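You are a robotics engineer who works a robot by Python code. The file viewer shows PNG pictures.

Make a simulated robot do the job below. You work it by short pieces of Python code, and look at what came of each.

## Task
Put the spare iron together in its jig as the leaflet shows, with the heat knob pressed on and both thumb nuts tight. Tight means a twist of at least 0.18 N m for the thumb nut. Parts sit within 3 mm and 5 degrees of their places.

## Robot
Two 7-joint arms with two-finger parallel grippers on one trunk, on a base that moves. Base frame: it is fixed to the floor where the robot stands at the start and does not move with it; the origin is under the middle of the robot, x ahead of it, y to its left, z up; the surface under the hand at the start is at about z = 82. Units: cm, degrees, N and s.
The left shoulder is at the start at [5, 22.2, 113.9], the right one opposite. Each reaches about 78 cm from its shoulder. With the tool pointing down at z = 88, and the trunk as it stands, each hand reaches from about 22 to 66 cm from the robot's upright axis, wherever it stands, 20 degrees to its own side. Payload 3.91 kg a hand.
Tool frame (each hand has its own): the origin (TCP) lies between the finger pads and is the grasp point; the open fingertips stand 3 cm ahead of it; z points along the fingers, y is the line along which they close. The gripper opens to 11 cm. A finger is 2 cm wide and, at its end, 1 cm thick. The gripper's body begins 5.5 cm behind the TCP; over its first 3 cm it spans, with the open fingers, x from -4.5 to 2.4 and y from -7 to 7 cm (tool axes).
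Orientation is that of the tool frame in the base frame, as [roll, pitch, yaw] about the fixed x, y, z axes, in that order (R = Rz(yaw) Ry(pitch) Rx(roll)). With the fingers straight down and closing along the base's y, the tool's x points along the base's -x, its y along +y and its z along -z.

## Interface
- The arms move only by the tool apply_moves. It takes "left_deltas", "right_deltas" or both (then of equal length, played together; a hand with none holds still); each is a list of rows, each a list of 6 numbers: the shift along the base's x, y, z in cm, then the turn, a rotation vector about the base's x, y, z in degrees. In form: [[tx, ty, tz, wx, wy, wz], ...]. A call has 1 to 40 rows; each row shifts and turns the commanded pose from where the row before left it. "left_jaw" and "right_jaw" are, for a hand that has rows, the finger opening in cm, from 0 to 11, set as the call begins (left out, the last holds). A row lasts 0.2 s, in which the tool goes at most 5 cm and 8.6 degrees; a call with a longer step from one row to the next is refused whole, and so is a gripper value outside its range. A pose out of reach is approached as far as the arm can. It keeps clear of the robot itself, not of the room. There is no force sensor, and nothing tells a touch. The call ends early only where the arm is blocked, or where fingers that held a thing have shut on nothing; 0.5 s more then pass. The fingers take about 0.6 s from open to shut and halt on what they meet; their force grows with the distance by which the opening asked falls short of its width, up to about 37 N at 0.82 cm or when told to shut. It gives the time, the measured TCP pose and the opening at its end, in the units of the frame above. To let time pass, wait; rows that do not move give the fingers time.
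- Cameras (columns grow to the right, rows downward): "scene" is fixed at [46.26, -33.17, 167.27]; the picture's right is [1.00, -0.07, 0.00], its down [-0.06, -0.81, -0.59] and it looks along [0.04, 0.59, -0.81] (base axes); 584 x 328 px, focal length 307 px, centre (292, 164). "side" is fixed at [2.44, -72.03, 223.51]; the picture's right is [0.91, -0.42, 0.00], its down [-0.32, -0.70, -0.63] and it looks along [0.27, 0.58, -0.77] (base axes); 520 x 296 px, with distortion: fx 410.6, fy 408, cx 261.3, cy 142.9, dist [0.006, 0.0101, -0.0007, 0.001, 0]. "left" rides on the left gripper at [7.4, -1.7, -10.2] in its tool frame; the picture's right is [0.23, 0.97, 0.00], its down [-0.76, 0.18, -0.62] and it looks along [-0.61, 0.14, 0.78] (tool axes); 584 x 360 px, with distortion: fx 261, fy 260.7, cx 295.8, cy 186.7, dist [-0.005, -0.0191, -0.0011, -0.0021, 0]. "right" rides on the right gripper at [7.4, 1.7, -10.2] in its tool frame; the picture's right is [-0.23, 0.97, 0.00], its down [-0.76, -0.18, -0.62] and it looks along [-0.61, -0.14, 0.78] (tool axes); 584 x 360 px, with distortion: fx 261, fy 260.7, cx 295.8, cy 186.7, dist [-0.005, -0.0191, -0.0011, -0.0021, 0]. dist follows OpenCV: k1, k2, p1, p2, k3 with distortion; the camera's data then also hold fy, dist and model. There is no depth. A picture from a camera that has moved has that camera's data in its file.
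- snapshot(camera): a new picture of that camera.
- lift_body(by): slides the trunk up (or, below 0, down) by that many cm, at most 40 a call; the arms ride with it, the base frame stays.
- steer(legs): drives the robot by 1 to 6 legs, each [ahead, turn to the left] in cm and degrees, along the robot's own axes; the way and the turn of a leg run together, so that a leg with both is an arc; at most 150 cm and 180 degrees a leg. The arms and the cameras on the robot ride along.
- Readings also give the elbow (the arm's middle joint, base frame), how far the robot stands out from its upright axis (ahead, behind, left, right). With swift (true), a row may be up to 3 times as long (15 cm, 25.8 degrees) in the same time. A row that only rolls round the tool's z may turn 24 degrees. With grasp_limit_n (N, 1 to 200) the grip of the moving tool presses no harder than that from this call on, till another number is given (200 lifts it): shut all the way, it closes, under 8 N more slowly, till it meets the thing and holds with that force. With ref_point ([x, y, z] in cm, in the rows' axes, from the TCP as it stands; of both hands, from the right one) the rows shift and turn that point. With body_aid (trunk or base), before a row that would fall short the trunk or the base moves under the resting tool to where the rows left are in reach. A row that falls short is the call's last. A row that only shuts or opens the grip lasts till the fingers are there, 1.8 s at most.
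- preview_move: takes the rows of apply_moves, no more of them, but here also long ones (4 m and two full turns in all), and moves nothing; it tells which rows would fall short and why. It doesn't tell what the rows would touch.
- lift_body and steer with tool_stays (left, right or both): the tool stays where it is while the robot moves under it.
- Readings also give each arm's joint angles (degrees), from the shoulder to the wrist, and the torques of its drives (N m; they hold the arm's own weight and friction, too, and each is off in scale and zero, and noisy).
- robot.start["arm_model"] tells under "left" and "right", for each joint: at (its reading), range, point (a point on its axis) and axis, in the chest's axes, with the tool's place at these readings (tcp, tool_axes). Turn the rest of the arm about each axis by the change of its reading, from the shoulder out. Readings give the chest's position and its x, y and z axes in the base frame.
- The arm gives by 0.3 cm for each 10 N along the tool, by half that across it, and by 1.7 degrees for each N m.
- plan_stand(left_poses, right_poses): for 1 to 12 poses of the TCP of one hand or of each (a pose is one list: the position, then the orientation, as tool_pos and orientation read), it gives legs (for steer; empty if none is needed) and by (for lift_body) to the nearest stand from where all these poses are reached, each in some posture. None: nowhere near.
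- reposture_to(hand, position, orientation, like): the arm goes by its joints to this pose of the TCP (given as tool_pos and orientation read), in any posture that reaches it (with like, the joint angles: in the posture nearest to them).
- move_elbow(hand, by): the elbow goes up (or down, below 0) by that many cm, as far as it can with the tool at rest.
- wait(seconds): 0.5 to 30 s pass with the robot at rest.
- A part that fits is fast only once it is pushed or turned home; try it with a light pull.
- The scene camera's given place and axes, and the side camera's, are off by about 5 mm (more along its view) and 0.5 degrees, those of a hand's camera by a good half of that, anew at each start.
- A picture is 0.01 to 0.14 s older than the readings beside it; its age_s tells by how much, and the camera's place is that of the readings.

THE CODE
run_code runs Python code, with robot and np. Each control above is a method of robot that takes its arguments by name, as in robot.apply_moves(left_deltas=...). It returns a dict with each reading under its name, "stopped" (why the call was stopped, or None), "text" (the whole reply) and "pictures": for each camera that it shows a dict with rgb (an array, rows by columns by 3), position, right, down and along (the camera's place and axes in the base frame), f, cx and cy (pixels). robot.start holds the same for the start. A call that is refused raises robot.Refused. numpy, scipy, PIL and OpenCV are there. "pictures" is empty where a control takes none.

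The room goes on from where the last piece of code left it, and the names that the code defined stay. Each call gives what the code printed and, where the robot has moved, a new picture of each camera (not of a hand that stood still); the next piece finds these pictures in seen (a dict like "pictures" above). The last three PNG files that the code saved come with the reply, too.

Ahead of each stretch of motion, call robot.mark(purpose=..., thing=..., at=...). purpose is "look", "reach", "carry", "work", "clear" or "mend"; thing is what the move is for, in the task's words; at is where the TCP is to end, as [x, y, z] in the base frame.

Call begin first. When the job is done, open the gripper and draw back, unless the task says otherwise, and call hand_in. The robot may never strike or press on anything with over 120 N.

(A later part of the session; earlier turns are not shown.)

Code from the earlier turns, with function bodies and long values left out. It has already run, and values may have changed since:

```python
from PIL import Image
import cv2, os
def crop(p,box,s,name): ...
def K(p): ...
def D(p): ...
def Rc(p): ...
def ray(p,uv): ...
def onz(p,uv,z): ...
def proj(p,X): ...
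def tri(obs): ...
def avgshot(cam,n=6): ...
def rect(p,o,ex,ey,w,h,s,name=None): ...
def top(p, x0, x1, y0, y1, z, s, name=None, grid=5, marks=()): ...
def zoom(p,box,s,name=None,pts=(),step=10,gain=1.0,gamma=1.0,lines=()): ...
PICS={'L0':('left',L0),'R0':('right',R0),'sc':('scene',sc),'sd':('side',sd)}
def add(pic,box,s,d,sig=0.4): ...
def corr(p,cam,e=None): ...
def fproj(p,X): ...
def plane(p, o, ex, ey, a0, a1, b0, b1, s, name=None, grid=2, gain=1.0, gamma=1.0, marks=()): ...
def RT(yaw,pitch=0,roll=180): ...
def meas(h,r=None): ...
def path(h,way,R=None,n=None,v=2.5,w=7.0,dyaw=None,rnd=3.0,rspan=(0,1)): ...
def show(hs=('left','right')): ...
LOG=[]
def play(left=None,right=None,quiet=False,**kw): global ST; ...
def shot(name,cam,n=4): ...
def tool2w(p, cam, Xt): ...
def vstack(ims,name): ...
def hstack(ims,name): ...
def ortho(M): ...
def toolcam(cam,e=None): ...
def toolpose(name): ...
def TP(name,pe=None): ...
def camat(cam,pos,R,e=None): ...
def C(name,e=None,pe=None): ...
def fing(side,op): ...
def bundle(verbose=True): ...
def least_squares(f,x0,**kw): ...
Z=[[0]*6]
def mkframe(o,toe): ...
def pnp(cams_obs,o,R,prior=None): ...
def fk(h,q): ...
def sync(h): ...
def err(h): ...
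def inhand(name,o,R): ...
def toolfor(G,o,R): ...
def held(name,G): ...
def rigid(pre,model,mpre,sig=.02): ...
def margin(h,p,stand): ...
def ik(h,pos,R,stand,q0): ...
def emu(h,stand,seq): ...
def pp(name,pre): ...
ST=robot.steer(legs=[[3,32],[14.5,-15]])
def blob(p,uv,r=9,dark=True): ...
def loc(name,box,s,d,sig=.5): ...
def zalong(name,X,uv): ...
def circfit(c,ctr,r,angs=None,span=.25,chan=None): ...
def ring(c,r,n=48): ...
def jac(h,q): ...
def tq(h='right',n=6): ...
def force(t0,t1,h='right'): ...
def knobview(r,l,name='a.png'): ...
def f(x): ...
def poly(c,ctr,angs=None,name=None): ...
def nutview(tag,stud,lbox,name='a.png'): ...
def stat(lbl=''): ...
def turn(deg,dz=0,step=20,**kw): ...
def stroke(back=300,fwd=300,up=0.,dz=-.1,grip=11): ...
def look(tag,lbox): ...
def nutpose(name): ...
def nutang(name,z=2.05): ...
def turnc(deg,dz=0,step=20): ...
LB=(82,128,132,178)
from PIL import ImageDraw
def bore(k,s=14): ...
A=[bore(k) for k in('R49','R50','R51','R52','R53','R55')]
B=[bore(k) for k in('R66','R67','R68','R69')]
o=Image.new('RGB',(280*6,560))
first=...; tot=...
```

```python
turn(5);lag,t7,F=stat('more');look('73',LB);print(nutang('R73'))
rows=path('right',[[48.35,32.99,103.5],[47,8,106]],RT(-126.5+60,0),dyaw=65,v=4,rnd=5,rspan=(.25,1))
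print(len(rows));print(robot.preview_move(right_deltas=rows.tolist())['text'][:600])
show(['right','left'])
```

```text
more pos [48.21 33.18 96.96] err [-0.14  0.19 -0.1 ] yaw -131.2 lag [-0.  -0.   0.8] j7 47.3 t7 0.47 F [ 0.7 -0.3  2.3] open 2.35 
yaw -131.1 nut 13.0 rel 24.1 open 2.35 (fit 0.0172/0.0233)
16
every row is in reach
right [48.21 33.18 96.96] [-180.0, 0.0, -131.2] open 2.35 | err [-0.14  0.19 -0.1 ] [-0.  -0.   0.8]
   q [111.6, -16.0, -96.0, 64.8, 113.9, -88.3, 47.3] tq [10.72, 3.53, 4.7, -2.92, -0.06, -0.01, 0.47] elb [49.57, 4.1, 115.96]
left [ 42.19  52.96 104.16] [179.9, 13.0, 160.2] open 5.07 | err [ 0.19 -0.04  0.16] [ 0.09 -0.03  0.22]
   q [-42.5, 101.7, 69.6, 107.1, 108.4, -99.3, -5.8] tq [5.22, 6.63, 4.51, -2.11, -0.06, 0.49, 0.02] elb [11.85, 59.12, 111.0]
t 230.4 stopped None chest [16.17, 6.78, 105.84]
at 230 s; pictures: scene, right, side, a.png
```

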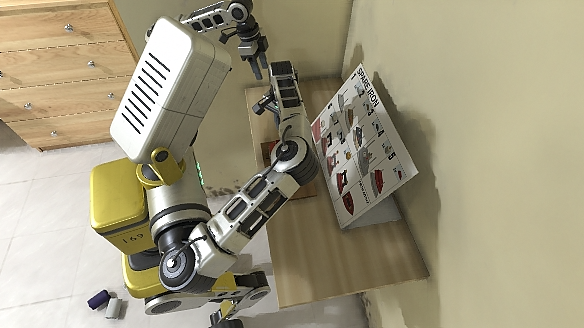

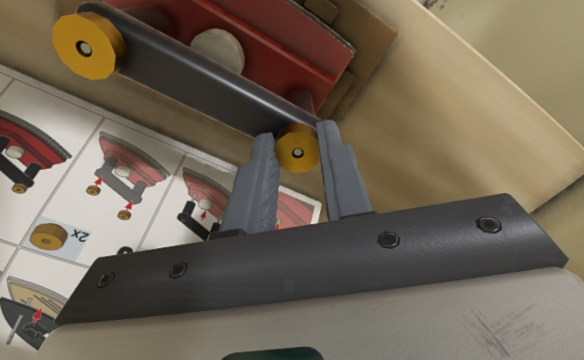

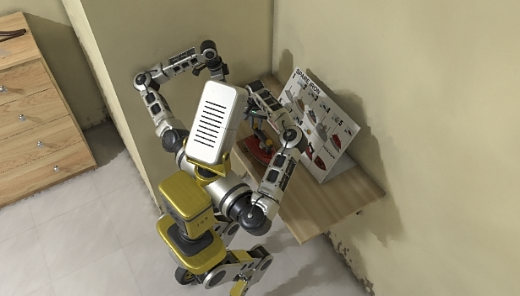

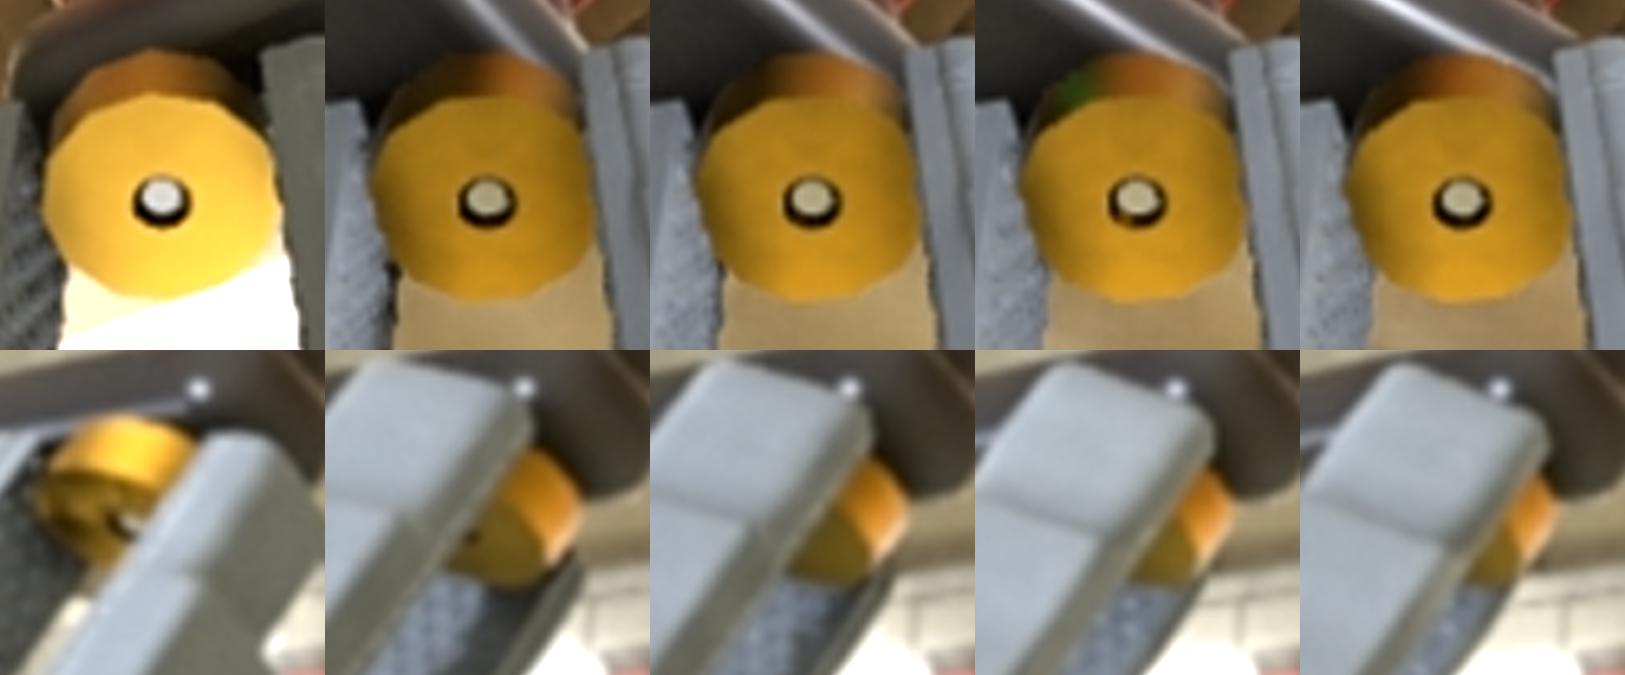

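```python
rows=path('right',[[48.35,32.99,104.5],[46,9,106]],v=4,rnd=4)
pv=robot.preview_move(right_deltas=rows.tolist())['text'];print(pv[:300])
if 'every row' in pv:
    robot.mark(purpose="clear",thing="second thumb nut and the finished iron",at=[46,9,106])
    play(right=Z,right_jaw=5,quiet=True);stat('open')
    play(right=rows)
r=shot('R74','right',3);l=shot('L74','left',3);s=shot('S74','scene',3)
Image.fromarray(np.clip(np.asarray(r['rgb'],float)*1.3,0,255).astype(np.uint8)).resize((1460,900),Image.BICUBIC).save('a.png')
Image.fromarray(np.clip(np.asarray(l['rgb'],float)*1.3,0,255).astype(np.uint8)).crop((0,0,292,220)).resize((1168,880),Image.BICUBIC).save('b.png')
```

```text
every row is in reach
open pos [48.28 33.16 96.96] err [-0.07  0.17 -0.1 ] yaw -131.7 lag [-0.  -0.   0.3] j7 47.8 t7 0.14 F [-0.4  0.4  1.6] open 5.02 
right [ 45.86   9.06 106.06] [179.9, 0.1, -131.7] open 5.02 | err [-0.14  0.06  0.06] [0.14 0.01 0.3 ]
   q [122.9, 29.1, -84.0, 115.7, 125.7, -96.2, 58.7] tq [7.41, 0.54, 4.69, -2.91, 0.12, 0.01, 0.07] elb [52.63, -18.56, 120.83]
t 233.6 stopped None chest [16.17, 6.77, 105.83]
at 234 s; pictures: scene, right, side, a.png, b.png
```

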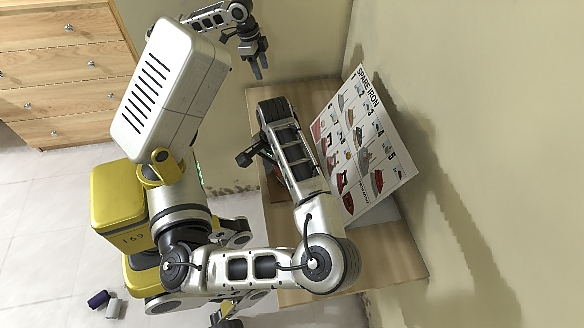

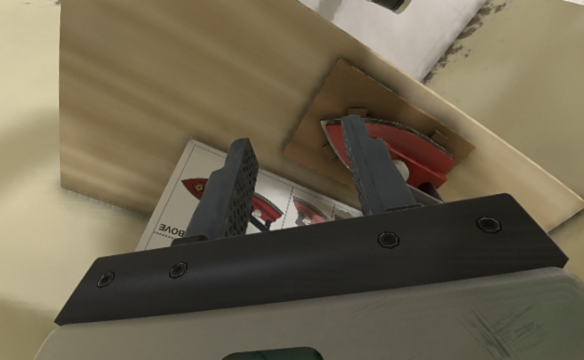

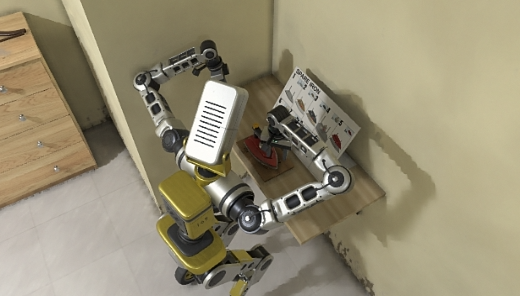

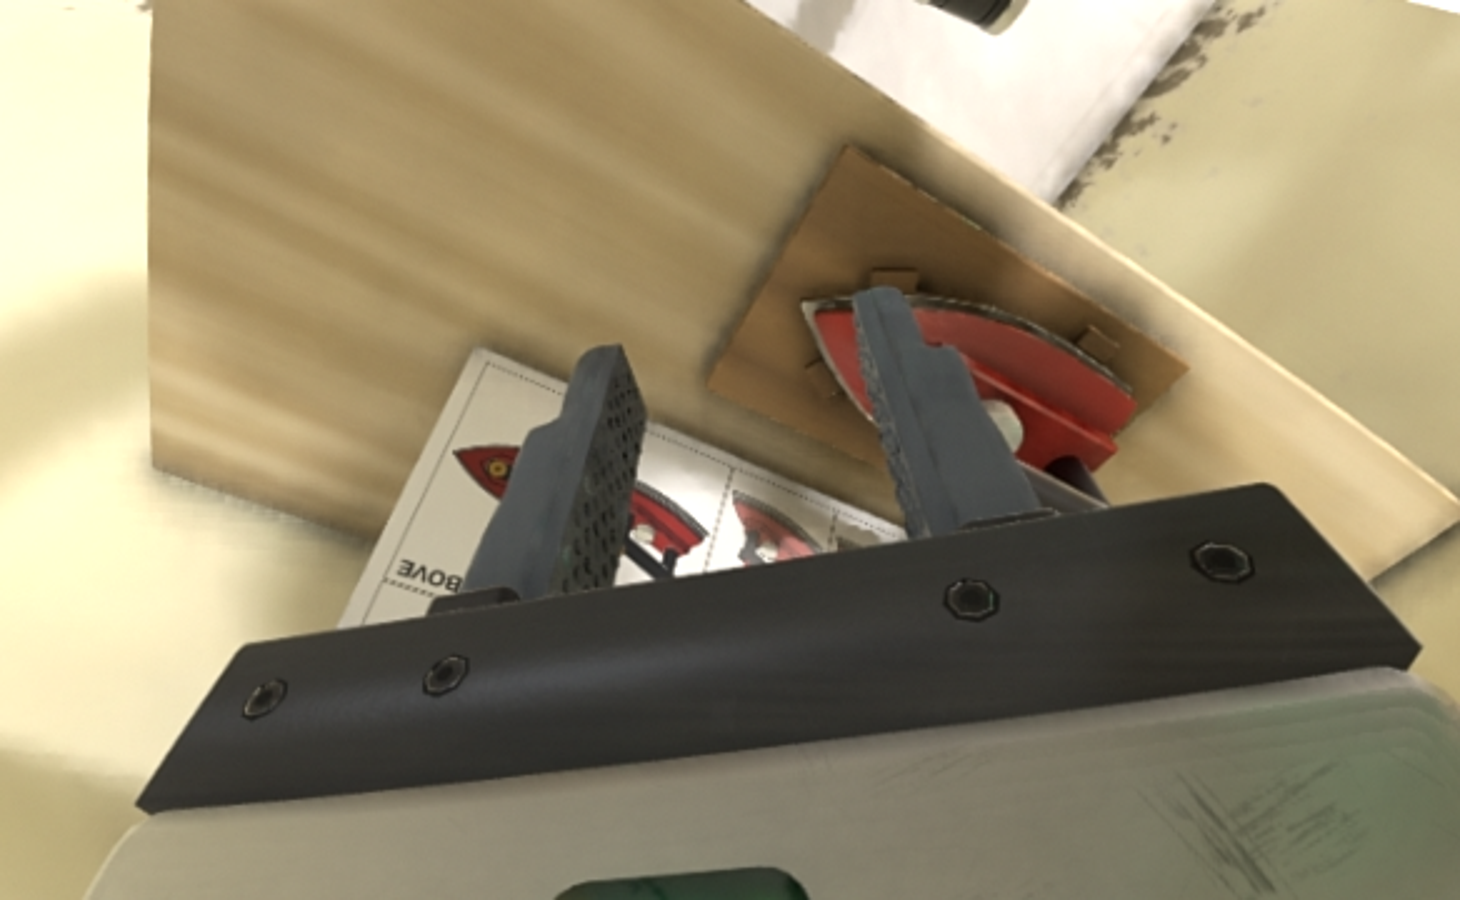

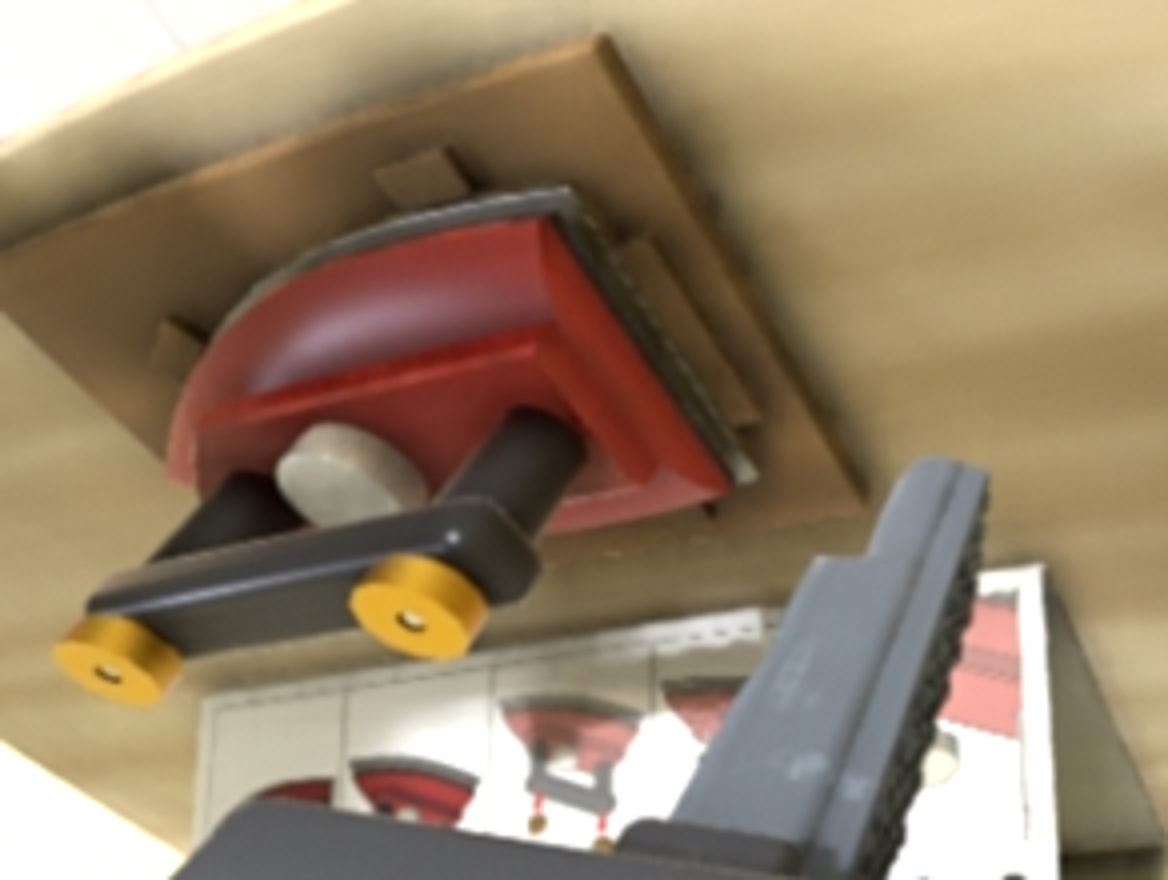

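```python
ls=[k for k in PICS if k.startswith('L')];print(ls[-22:])
ref='L61' if 'L61' in PICS else 'L62'
hstack([zoom(PICS[ref][1],(5,135,60,185),12,gain=1.3,step=0),zoom(PICS['L74'][1],(5,135,60,185),12,gain=1.3,step=0)],'a.png')
s0=robot.start['pictures']['scene']['rgb'];s1=PICS['S74'][1]['rgb']
Image.fromarray(np.vstack([np.asarray(s0),np.asarray(s1)]).astype(np.uint8)).resize((1168,1312),Image.BICUBIC).save('b.png')
```

```text
['L53', 'L54', 'L55', 'L56', 'L57', 'L59', 'L61', 'L62', 'L63', 'L64', 'L64b', 'L65', 'L66', 'L67', 'L68', 'L69', 'L70', 'L71', 'L72_0', 'L72_1', 'L73', 'L74']
at 234 s; pictures: a.png, b.png
```

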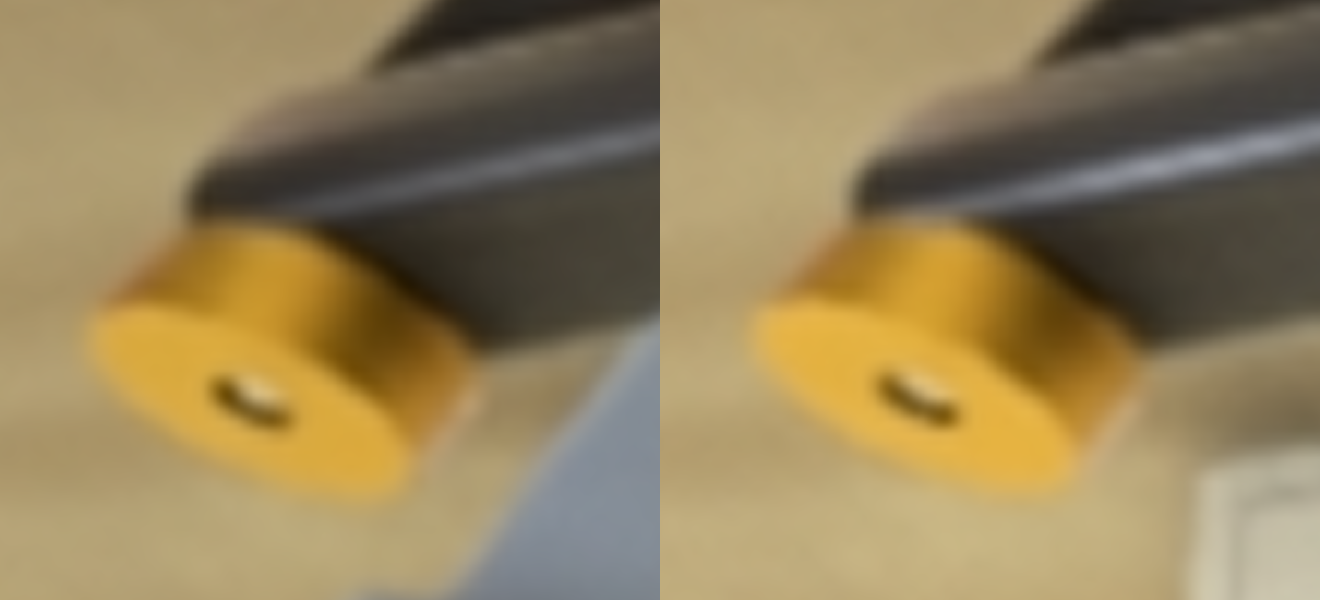

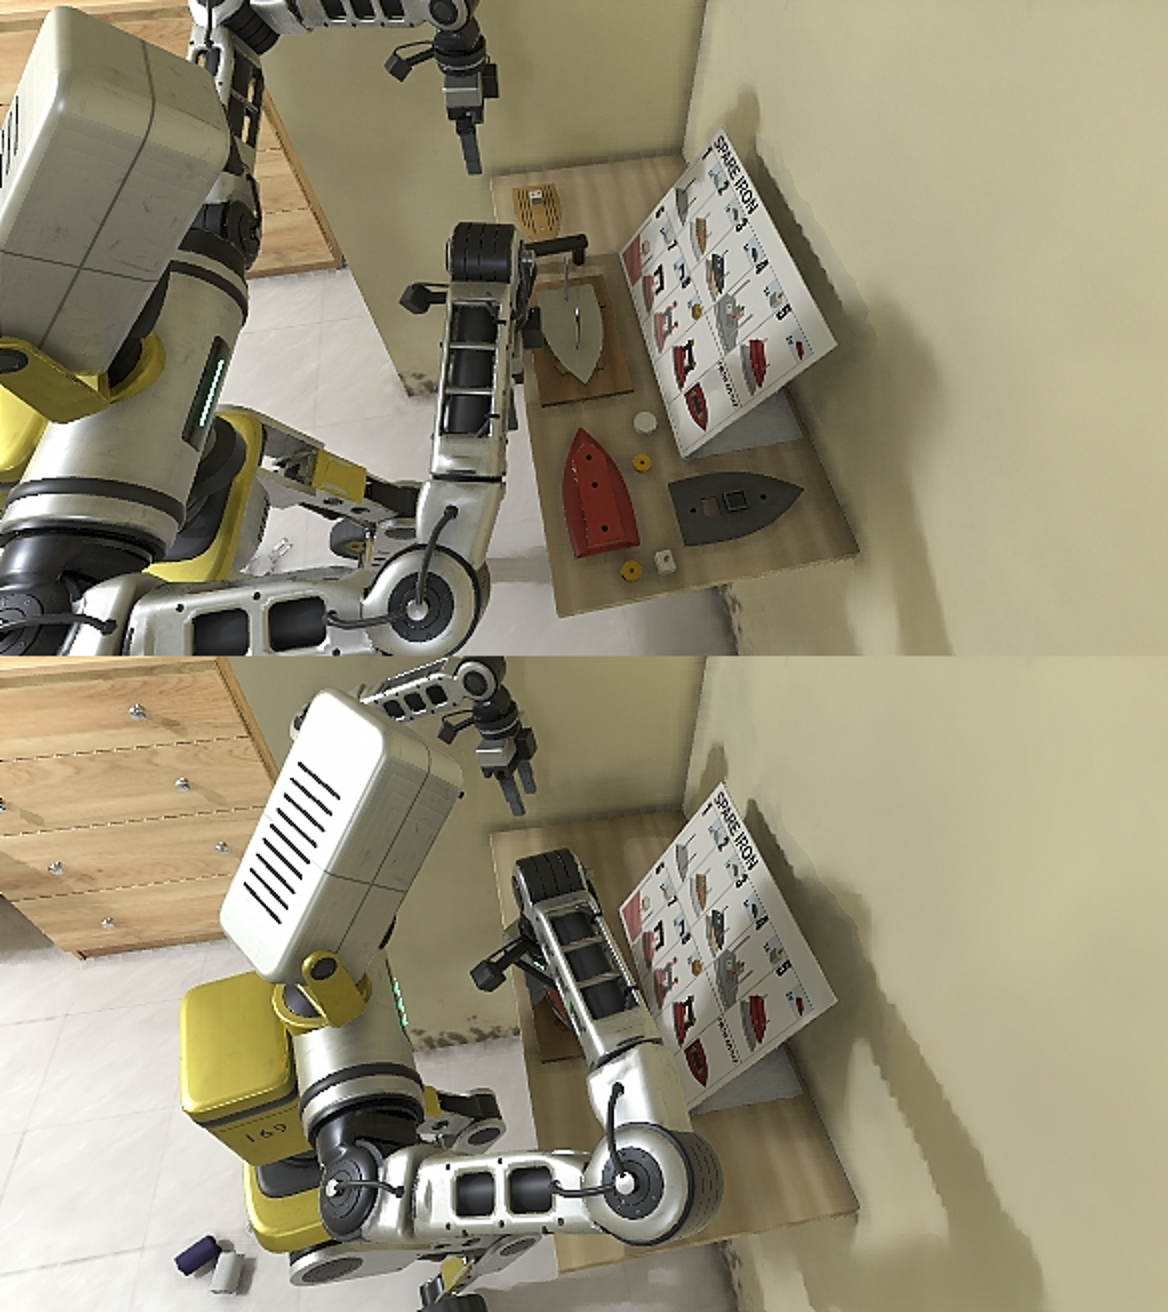

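```python
sc=[(i,L) for i,L in enumerate(LOG) if 'scene' in L.get('pictures',{})]
print(len(LOG),len(sc),[k for k in PICS if PICS[k][0]=='scene'])
ims=[('start',robot.start['pictures']['scene']['rgb'])]
if sc:
    for j in np.unique(np.linspace(0,len(sc)-1,23).astype(int)): ims.append((str(sc[j][1].get('time','')),sc[j][1]['pictures']['scene']['rgb']))
else:
    ims+= [(k,PICS[k][1]['rgb']) for k in PICS if PICS[k][0]=='scene'][:23]
o=Image.new('RGB',(6*280,4*200))
for i,(t,im) in enumerate(ims):
    a=Image.fromarray(np.asarray(im).astype(np.uint8)).crop((60,228,200,328)).resize((280,200),Image.BICUBIC);ImageDraw.Draw(a).text((3,3),t,fill=(255,0,0));o.paste(a,(280*(i%6),200*(i//6)))
o.save('a.png')
```

```text
129 0 ['sc', 'sc2', 'sc6', 'sc10', 'sc38', 'S74']
at 234 s; pictures: a.png
```

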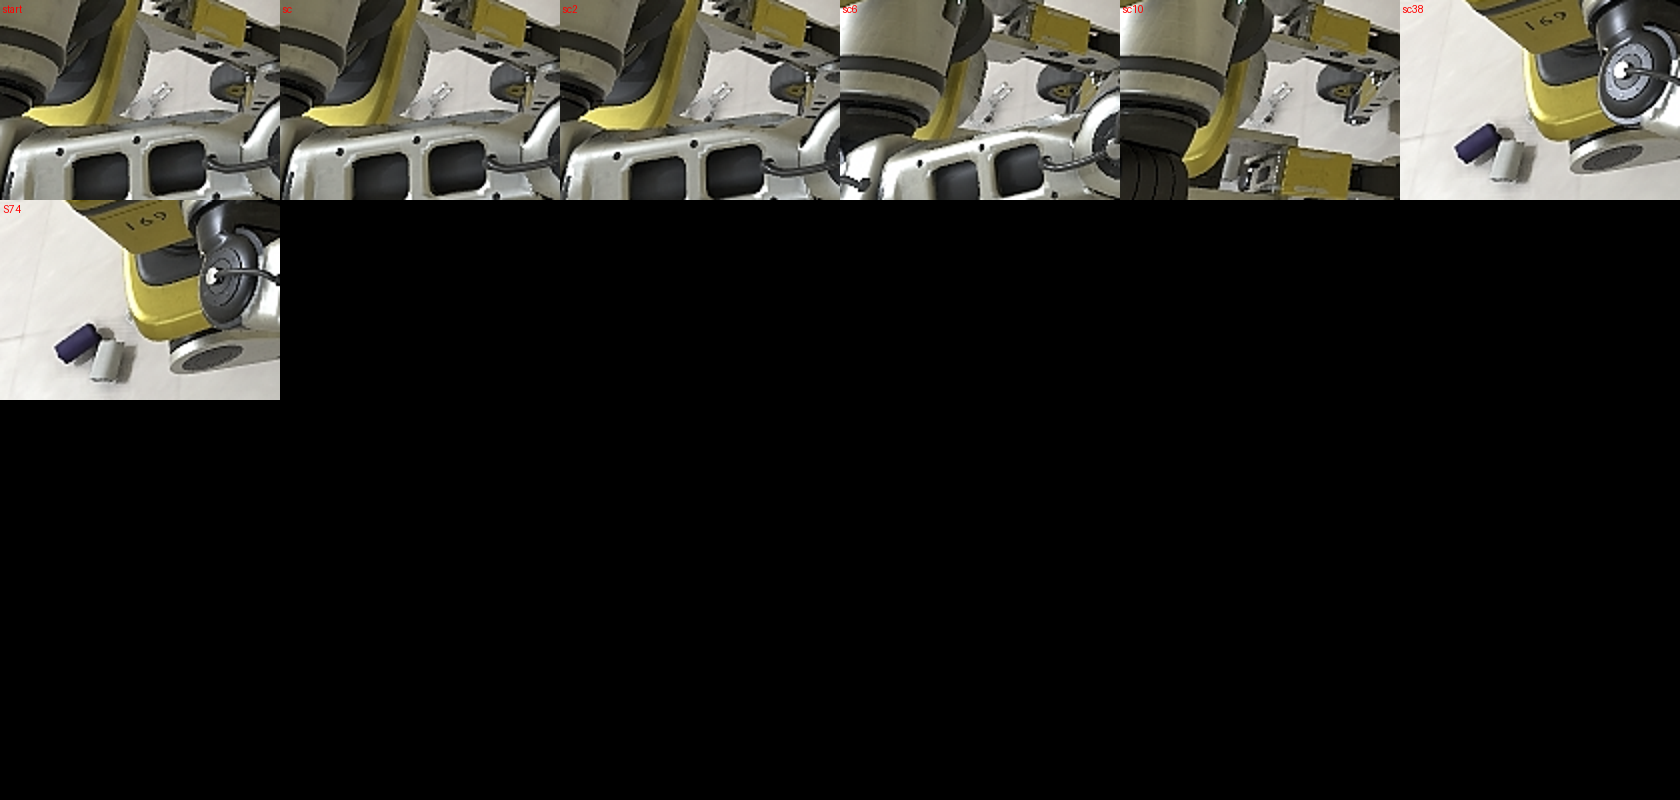

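Request:
hand_in()

```text
Handed in.
```

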